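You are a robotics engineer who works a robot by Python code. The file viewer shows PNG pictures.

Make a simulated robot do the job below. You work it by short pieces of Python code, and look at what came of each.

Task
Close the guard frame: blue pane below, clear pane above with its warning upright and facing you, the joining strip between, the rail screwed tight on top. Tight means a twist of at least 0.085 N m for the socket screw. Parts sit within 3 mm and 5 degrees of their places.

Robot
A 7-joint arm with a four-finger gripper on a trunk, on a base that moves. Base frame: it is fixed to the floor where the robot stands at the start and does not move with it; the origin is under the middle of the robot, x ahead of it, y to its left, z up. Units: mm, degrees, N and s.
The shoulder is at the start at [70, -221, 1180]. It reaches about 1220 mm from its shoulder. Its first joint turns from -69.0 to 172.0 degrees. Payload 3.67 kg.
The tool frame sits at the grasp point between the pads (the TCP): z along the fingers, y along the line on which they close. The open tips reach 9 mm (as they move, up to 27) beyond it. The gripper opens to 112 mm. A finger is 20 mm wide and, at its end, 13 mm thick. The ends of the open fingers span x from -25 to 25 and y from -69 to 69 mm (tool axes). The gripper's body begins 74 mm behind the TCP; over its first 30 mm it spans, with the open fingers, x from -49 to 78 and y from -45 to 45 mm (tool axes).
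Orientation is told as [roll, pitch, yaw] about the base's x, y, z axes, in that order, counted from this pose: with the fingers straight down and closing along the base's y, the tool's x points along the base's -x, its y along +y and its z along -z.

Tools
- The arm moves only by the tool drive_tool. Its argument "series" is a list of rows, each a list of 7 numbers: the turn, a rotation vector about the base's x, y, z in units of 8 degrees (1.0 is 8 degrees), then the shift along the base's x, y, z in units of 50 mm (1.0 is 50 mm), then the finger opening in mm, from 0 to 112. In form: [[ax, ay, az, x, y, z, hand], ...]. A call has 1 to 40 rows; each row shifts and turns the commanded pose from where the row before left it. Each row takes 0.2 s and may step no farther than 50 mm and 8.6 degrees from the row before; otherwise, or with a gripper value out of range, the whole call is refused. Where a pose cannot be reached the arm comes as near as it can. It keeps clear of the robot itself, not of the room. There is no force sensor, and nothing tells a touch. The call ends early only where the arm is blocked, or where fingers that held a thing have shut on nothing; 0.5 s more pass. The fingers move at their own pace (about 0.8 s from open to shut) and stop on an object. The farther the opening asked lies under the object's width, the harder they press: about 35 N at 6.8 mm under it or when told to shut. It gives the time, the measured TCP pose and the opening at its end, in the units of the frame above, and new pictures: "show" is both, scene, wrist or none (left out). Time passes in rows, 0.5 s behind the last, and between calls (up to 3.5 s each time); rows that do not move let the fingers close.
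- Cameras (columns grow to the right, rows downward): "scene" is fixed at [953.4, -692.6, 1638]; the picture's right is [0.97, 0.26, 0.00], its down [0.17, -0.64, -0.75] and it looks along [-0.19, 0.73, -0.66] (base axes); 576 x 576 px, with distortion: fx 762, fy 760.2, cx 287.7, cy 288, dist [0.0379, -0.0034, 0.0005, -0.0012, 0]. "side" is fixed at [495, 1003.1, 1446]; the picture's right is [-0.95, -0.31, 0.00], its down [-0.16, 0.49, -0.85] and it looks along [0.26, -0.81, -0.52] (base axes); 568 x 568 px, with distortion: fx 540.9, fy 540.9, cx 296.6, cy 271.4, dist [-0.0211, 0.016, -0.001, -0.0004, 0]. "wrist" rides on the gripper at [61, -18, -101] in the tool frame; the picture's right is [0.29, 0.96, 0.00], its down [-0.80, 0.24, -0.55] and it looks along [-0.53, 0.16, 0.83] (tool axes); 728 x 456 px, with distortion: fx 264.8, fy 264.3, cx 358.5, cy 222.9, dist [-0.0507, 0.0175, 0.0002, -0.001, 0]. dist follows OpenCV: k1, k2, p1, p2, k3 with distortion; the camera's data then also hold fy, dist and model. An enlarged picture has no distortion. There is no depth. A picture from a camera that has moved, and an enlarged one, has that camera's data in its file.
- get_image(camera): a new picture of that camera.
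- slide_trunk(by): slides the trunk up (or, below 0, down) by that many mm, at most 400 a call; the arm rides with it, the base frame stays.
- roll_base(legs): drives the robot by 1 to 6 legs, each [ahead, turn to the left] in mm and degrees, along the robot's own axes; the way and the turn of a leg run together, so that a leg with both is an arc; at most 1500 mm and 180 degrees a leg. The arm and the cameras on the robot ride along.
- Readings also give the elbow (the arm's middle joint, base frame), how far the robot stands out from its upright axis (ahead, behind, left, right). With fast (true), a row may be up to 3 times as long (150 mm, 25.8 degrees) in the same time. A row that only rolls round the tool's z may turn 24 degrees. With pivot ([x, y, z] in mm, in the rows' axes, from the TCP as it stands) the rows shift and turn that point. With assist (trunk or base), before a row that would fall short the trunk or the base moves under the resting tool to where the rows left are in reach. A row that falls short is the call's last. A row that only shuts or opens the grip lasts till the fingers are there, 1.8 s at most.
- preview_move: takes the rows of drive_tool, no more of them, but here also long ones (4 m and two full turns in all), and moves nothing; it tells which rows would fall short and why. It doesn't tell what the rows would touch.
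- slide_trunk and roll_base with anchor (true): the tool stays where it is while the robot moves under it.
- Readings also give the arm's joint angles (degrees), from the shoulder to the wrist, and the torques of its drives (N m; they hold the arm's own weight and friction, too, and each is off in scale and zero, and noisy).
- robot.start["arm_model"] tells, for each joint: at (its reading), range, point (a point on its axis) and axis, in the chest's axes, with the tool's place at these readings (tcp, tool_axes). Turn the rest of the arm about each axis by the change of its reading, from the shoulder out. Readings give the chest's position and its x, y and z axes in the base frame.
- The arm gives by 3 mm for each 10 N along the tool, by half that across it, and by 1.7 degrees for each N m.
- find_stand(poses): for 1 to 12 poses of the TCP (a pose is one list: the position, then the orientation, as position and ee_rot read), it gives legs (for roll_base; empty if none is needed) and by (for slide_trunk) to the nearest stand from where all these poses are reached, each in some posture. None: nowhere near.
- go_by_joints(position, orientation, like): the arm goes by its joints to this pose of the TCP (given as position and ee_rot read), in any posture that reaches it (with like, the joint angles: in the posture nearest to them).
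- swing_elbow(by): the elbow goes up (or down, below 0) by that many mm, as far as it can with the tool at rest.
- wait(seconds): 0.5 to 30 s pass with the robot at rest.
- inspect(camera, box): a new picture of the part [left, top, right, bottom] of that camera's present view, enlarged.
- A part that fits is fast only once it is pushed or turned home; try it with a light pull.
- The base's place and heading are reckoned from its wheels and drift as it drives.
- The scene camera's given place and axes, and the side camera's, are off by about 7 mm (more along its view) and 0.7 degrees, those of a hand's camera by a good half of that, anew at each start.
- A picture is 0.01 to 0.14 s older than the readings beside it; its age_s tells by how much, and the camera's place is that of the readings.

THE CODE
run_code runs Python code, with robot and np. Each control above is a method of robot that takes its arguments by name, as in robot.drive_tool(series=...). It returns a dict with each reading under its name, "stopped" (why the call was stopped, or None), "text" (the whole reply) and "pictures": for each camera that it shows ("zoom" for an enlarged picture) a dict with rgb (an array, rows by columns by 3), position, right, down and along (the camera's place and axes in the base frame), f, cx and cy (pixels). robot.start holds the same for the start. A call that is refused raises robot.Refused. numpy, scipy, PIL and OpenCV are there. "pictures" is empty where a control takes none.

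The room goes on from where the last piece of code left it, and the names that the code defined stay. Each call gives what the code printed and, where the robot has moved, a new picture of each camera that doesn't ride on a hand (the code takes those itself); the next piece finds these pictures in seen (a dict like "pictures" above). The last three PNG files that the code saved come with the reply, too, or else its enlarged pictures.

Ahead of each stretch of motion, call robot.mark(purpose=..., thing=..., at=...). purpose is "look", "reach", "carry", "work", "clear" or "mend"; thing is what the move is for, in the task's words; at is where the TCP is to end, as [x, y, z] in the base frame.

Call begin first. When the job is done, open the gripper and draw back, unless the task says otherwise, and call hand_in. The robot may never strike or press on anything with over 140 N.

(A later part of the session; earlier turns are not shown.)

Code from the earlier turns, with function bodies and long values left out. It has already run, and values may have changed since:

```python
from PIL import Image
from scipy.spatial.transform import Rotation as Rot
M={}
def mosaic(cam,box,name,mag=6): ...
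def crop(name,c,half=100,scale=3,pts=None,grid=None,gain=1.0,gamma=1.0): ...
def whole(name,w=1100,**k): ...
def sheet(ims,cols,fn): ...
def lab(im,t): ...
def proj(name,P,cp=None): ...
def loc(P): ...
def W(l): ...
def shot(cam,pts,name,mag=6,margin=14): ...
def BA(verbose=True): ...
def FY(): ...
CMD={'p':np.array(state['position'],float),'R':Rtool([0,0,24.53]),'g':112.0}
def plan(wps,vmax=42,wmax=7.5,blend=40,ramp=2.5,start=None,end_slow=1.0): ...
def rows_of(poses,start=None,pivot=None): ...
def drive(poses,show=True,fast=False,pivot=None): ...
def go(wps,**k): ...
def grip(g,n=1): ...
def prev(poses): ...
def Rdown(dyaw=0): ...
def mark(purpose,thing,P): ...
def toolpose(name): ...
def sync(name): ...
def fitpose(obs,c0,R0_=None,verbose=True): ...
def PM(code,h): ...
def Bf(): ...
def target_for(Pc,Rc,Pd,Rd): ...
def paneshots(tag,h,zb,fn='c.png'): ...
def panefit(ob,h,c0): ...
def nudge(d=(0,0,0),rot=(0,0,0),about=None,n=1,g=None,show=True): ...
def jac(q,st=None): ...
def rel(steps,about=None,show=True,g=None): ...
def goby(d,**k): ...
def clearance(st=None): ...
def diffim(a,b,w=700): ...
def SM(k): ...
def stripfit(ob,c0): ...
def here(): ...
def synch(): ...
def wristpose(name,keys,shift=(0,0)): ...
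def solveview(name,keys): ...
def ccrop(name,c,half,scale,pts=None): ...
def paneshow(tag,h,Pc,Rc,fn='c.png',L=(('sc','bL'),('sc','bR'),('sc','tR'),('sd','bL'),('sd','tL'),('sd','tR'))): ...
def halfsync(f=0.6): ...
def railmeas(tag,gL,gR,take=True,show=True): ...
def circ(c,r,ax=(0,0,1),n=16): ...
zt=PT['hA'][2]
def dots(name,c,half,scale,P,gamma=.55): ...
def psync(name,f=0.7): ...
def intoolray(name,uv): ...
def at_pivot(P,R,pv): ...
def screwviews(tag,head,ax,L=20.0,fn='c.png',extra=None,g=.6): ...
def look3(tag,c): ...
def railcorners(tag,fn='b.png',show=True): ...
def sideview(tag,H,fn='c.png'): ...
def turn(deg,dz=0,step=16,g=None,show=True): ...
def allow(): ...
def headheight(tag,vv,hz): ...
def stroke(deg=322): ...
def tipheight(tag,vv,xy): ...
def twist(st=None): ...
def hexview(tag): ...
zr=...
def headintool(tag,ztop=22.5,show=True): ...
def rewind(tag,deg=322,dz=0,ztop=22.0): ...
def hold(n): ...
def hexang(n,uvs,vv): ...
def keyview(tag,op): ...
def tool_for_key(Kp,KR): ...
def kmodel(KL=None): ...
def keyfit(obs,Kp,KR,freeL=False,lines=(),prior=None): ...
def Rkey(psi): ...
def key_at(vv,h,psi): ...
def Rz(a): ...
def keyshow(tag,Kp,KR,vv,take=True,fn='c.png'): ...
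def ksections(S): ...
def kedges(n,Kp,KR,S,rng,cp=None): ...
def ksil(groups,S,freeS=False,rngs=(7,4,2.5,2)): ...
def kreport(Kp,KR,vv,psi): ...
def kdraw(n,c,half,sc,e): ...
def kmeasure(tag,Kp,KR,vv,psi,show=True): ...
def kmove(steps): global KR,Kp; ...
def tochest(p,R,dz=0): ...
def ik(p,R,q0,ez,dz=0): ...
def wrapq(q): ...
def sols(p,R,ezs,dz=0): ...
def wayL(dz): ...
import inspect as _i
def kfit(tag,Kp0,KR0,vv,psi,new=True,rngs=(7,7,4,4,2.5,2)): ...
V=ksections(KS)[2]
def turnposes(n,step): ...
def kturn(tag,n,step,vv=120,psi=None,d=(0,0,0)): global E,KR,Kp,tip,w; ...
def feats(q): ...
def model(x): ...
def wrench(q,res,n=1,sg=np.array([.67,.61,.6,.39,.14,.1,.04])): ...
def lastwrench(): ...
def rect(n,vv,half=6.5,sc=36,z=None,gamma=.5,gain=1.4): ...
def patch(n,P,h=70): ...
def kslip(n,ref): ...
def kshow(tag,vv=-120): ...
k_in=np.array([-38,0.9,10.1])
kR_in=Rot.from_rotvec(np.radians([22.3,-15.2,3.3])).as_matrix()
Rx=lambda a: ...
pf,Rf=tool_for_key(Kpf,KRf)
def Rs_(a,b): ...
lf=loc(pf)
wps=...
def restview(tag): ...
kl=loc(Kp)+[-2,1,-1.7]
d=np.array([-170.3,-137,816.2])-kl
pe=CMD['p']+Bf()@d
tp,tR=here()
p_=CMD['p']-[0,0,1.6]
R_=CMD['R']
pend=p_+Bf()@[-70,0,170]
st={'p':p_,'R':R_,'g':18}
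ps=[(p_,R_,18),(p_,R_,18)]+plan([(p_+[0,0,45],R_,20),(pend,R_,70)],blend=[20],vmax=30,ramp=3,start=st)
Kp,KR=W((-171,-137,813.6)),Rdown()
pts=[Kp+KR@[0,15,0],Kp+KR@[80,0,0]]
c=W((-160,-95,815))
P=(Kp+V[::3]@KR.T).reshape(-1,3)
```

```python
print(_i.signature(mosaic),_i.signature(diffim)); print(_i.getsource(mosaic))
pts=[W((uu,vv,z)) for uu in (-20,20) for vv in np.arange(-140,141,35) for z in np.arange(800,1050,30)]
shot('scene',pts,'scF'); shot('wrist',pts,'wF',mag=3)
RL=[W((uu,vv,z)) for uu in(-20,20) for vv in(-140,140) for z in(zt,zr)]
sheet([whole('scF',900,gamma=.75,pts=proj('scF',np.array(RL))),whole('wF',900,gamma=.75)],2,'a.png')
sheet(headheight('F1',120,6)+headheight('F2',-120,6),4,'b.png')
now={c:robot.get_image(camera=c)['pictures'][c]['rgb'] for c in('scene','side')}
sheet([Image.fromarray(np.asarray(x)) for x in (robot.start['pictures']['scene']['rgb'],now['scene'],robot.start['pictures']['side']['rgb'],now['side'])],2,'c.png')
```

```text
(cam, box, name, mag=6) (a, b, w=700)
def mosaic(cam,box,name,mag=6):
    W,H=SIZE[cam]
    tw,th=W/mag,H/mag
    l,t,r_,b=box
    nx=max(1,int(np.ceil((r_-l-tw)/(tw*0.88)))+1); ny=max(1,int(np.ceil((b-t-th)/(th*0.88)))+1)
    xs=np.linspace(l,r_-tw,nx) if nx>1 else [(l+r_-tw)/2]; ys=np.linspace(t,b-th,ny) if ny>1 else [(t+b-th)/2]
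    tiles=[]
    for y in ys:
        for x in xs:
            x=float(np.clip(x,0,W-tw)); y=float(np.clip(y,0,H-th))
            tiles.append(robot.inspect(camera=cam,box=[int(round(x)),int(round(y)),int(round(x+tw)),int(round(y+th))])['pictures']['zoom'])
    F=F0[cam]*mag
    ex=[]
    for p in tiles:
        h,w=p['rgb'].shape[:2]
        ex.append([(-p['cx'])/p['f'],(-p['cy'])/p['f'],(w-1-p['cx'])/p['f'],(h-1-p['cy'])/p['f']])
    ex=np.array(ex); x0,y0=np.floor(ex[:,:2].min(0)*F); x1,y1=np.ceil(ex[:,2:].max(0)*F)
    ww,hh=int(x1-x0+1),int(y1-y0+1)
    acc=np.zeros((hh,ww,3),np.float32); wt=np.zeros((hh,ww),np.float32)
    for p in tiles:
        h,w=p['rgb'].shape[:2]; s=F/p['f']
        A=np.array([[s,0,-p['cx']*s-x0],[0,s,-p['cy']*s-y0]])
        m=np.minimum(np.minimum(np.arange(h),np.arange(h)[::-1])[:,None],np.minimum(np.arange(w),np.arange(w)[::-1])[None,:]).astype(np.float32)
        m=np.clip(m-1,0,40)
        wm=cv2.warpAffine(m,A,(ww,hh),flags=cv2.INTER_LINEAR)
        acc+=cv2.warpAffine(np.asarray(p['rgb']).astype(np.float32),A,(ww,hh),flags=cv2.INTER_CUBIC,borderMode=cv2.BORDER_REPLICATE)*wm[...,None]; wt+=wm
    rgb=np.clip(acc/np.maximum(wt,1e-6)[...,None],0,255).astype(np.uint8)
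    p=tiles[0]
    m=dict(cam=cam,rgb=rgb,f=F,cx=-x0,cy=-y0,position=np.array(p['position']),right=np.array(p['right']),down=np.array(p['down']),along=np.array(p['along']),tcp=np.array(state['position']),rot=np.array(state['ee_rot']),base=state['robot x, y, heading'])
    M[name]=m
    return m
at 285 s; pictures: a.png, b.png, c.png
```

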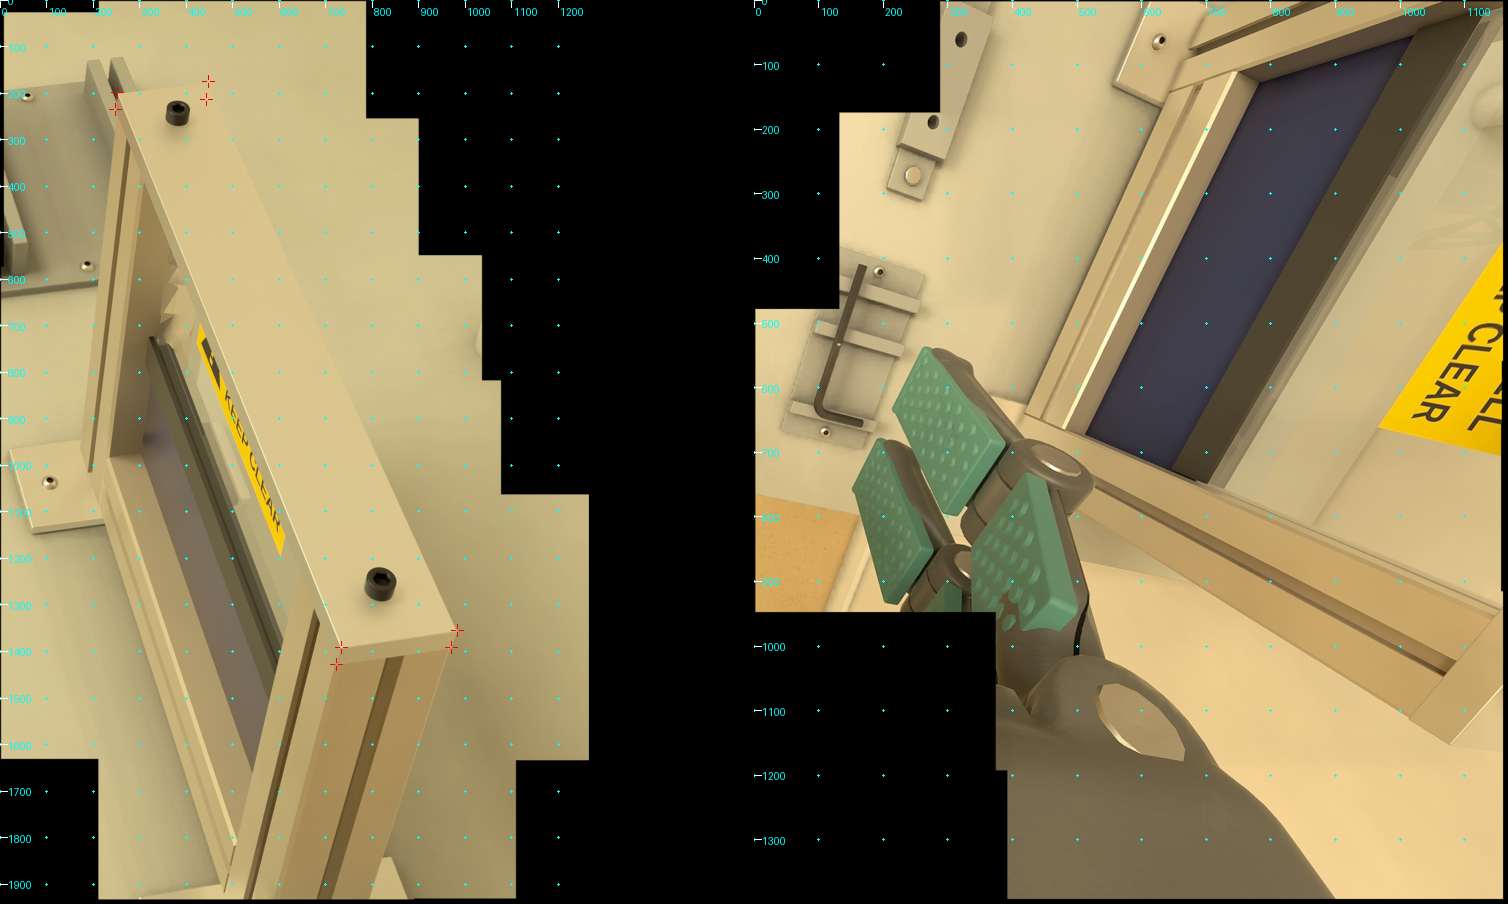

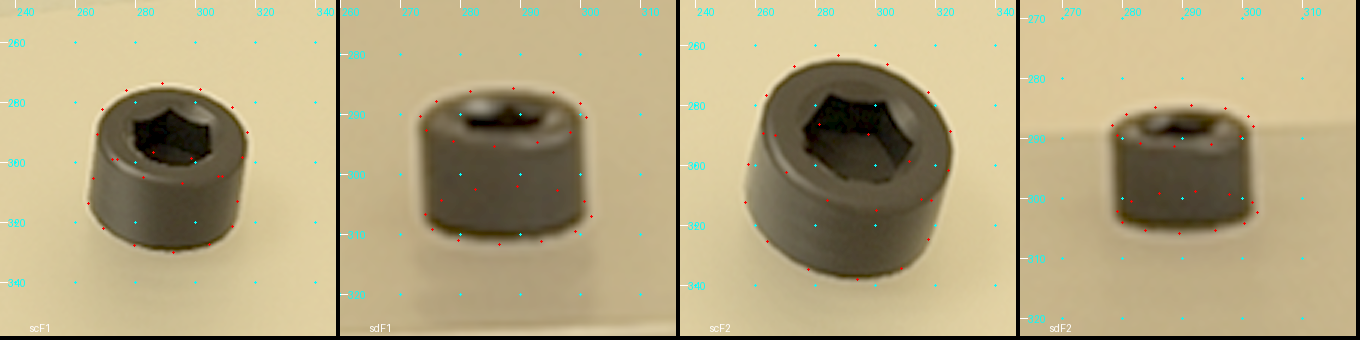

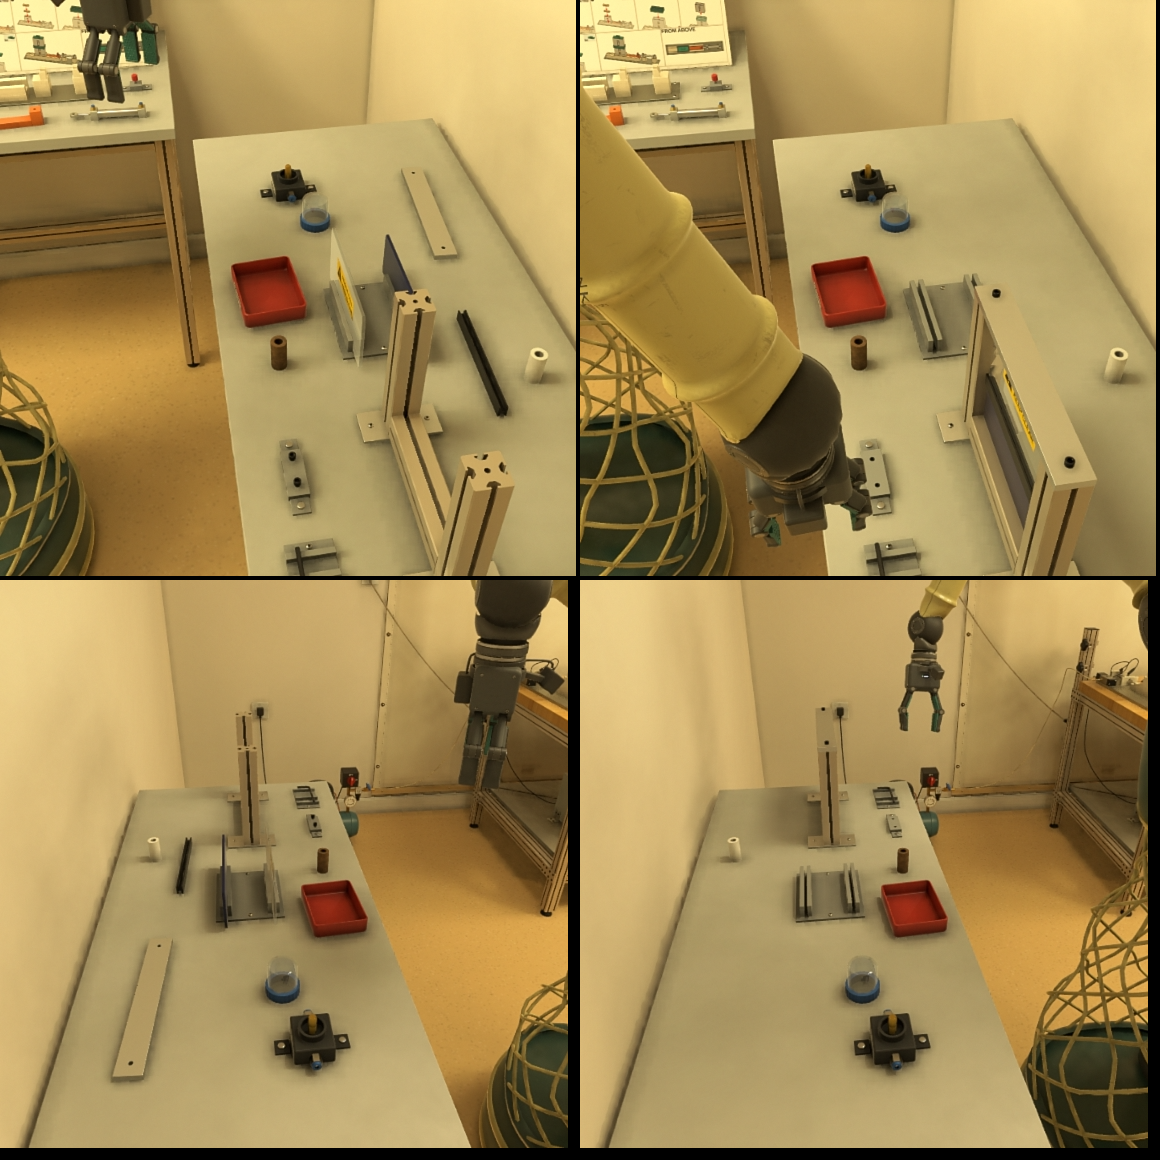

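Request:
hand_in()

```text
Handed in.
```

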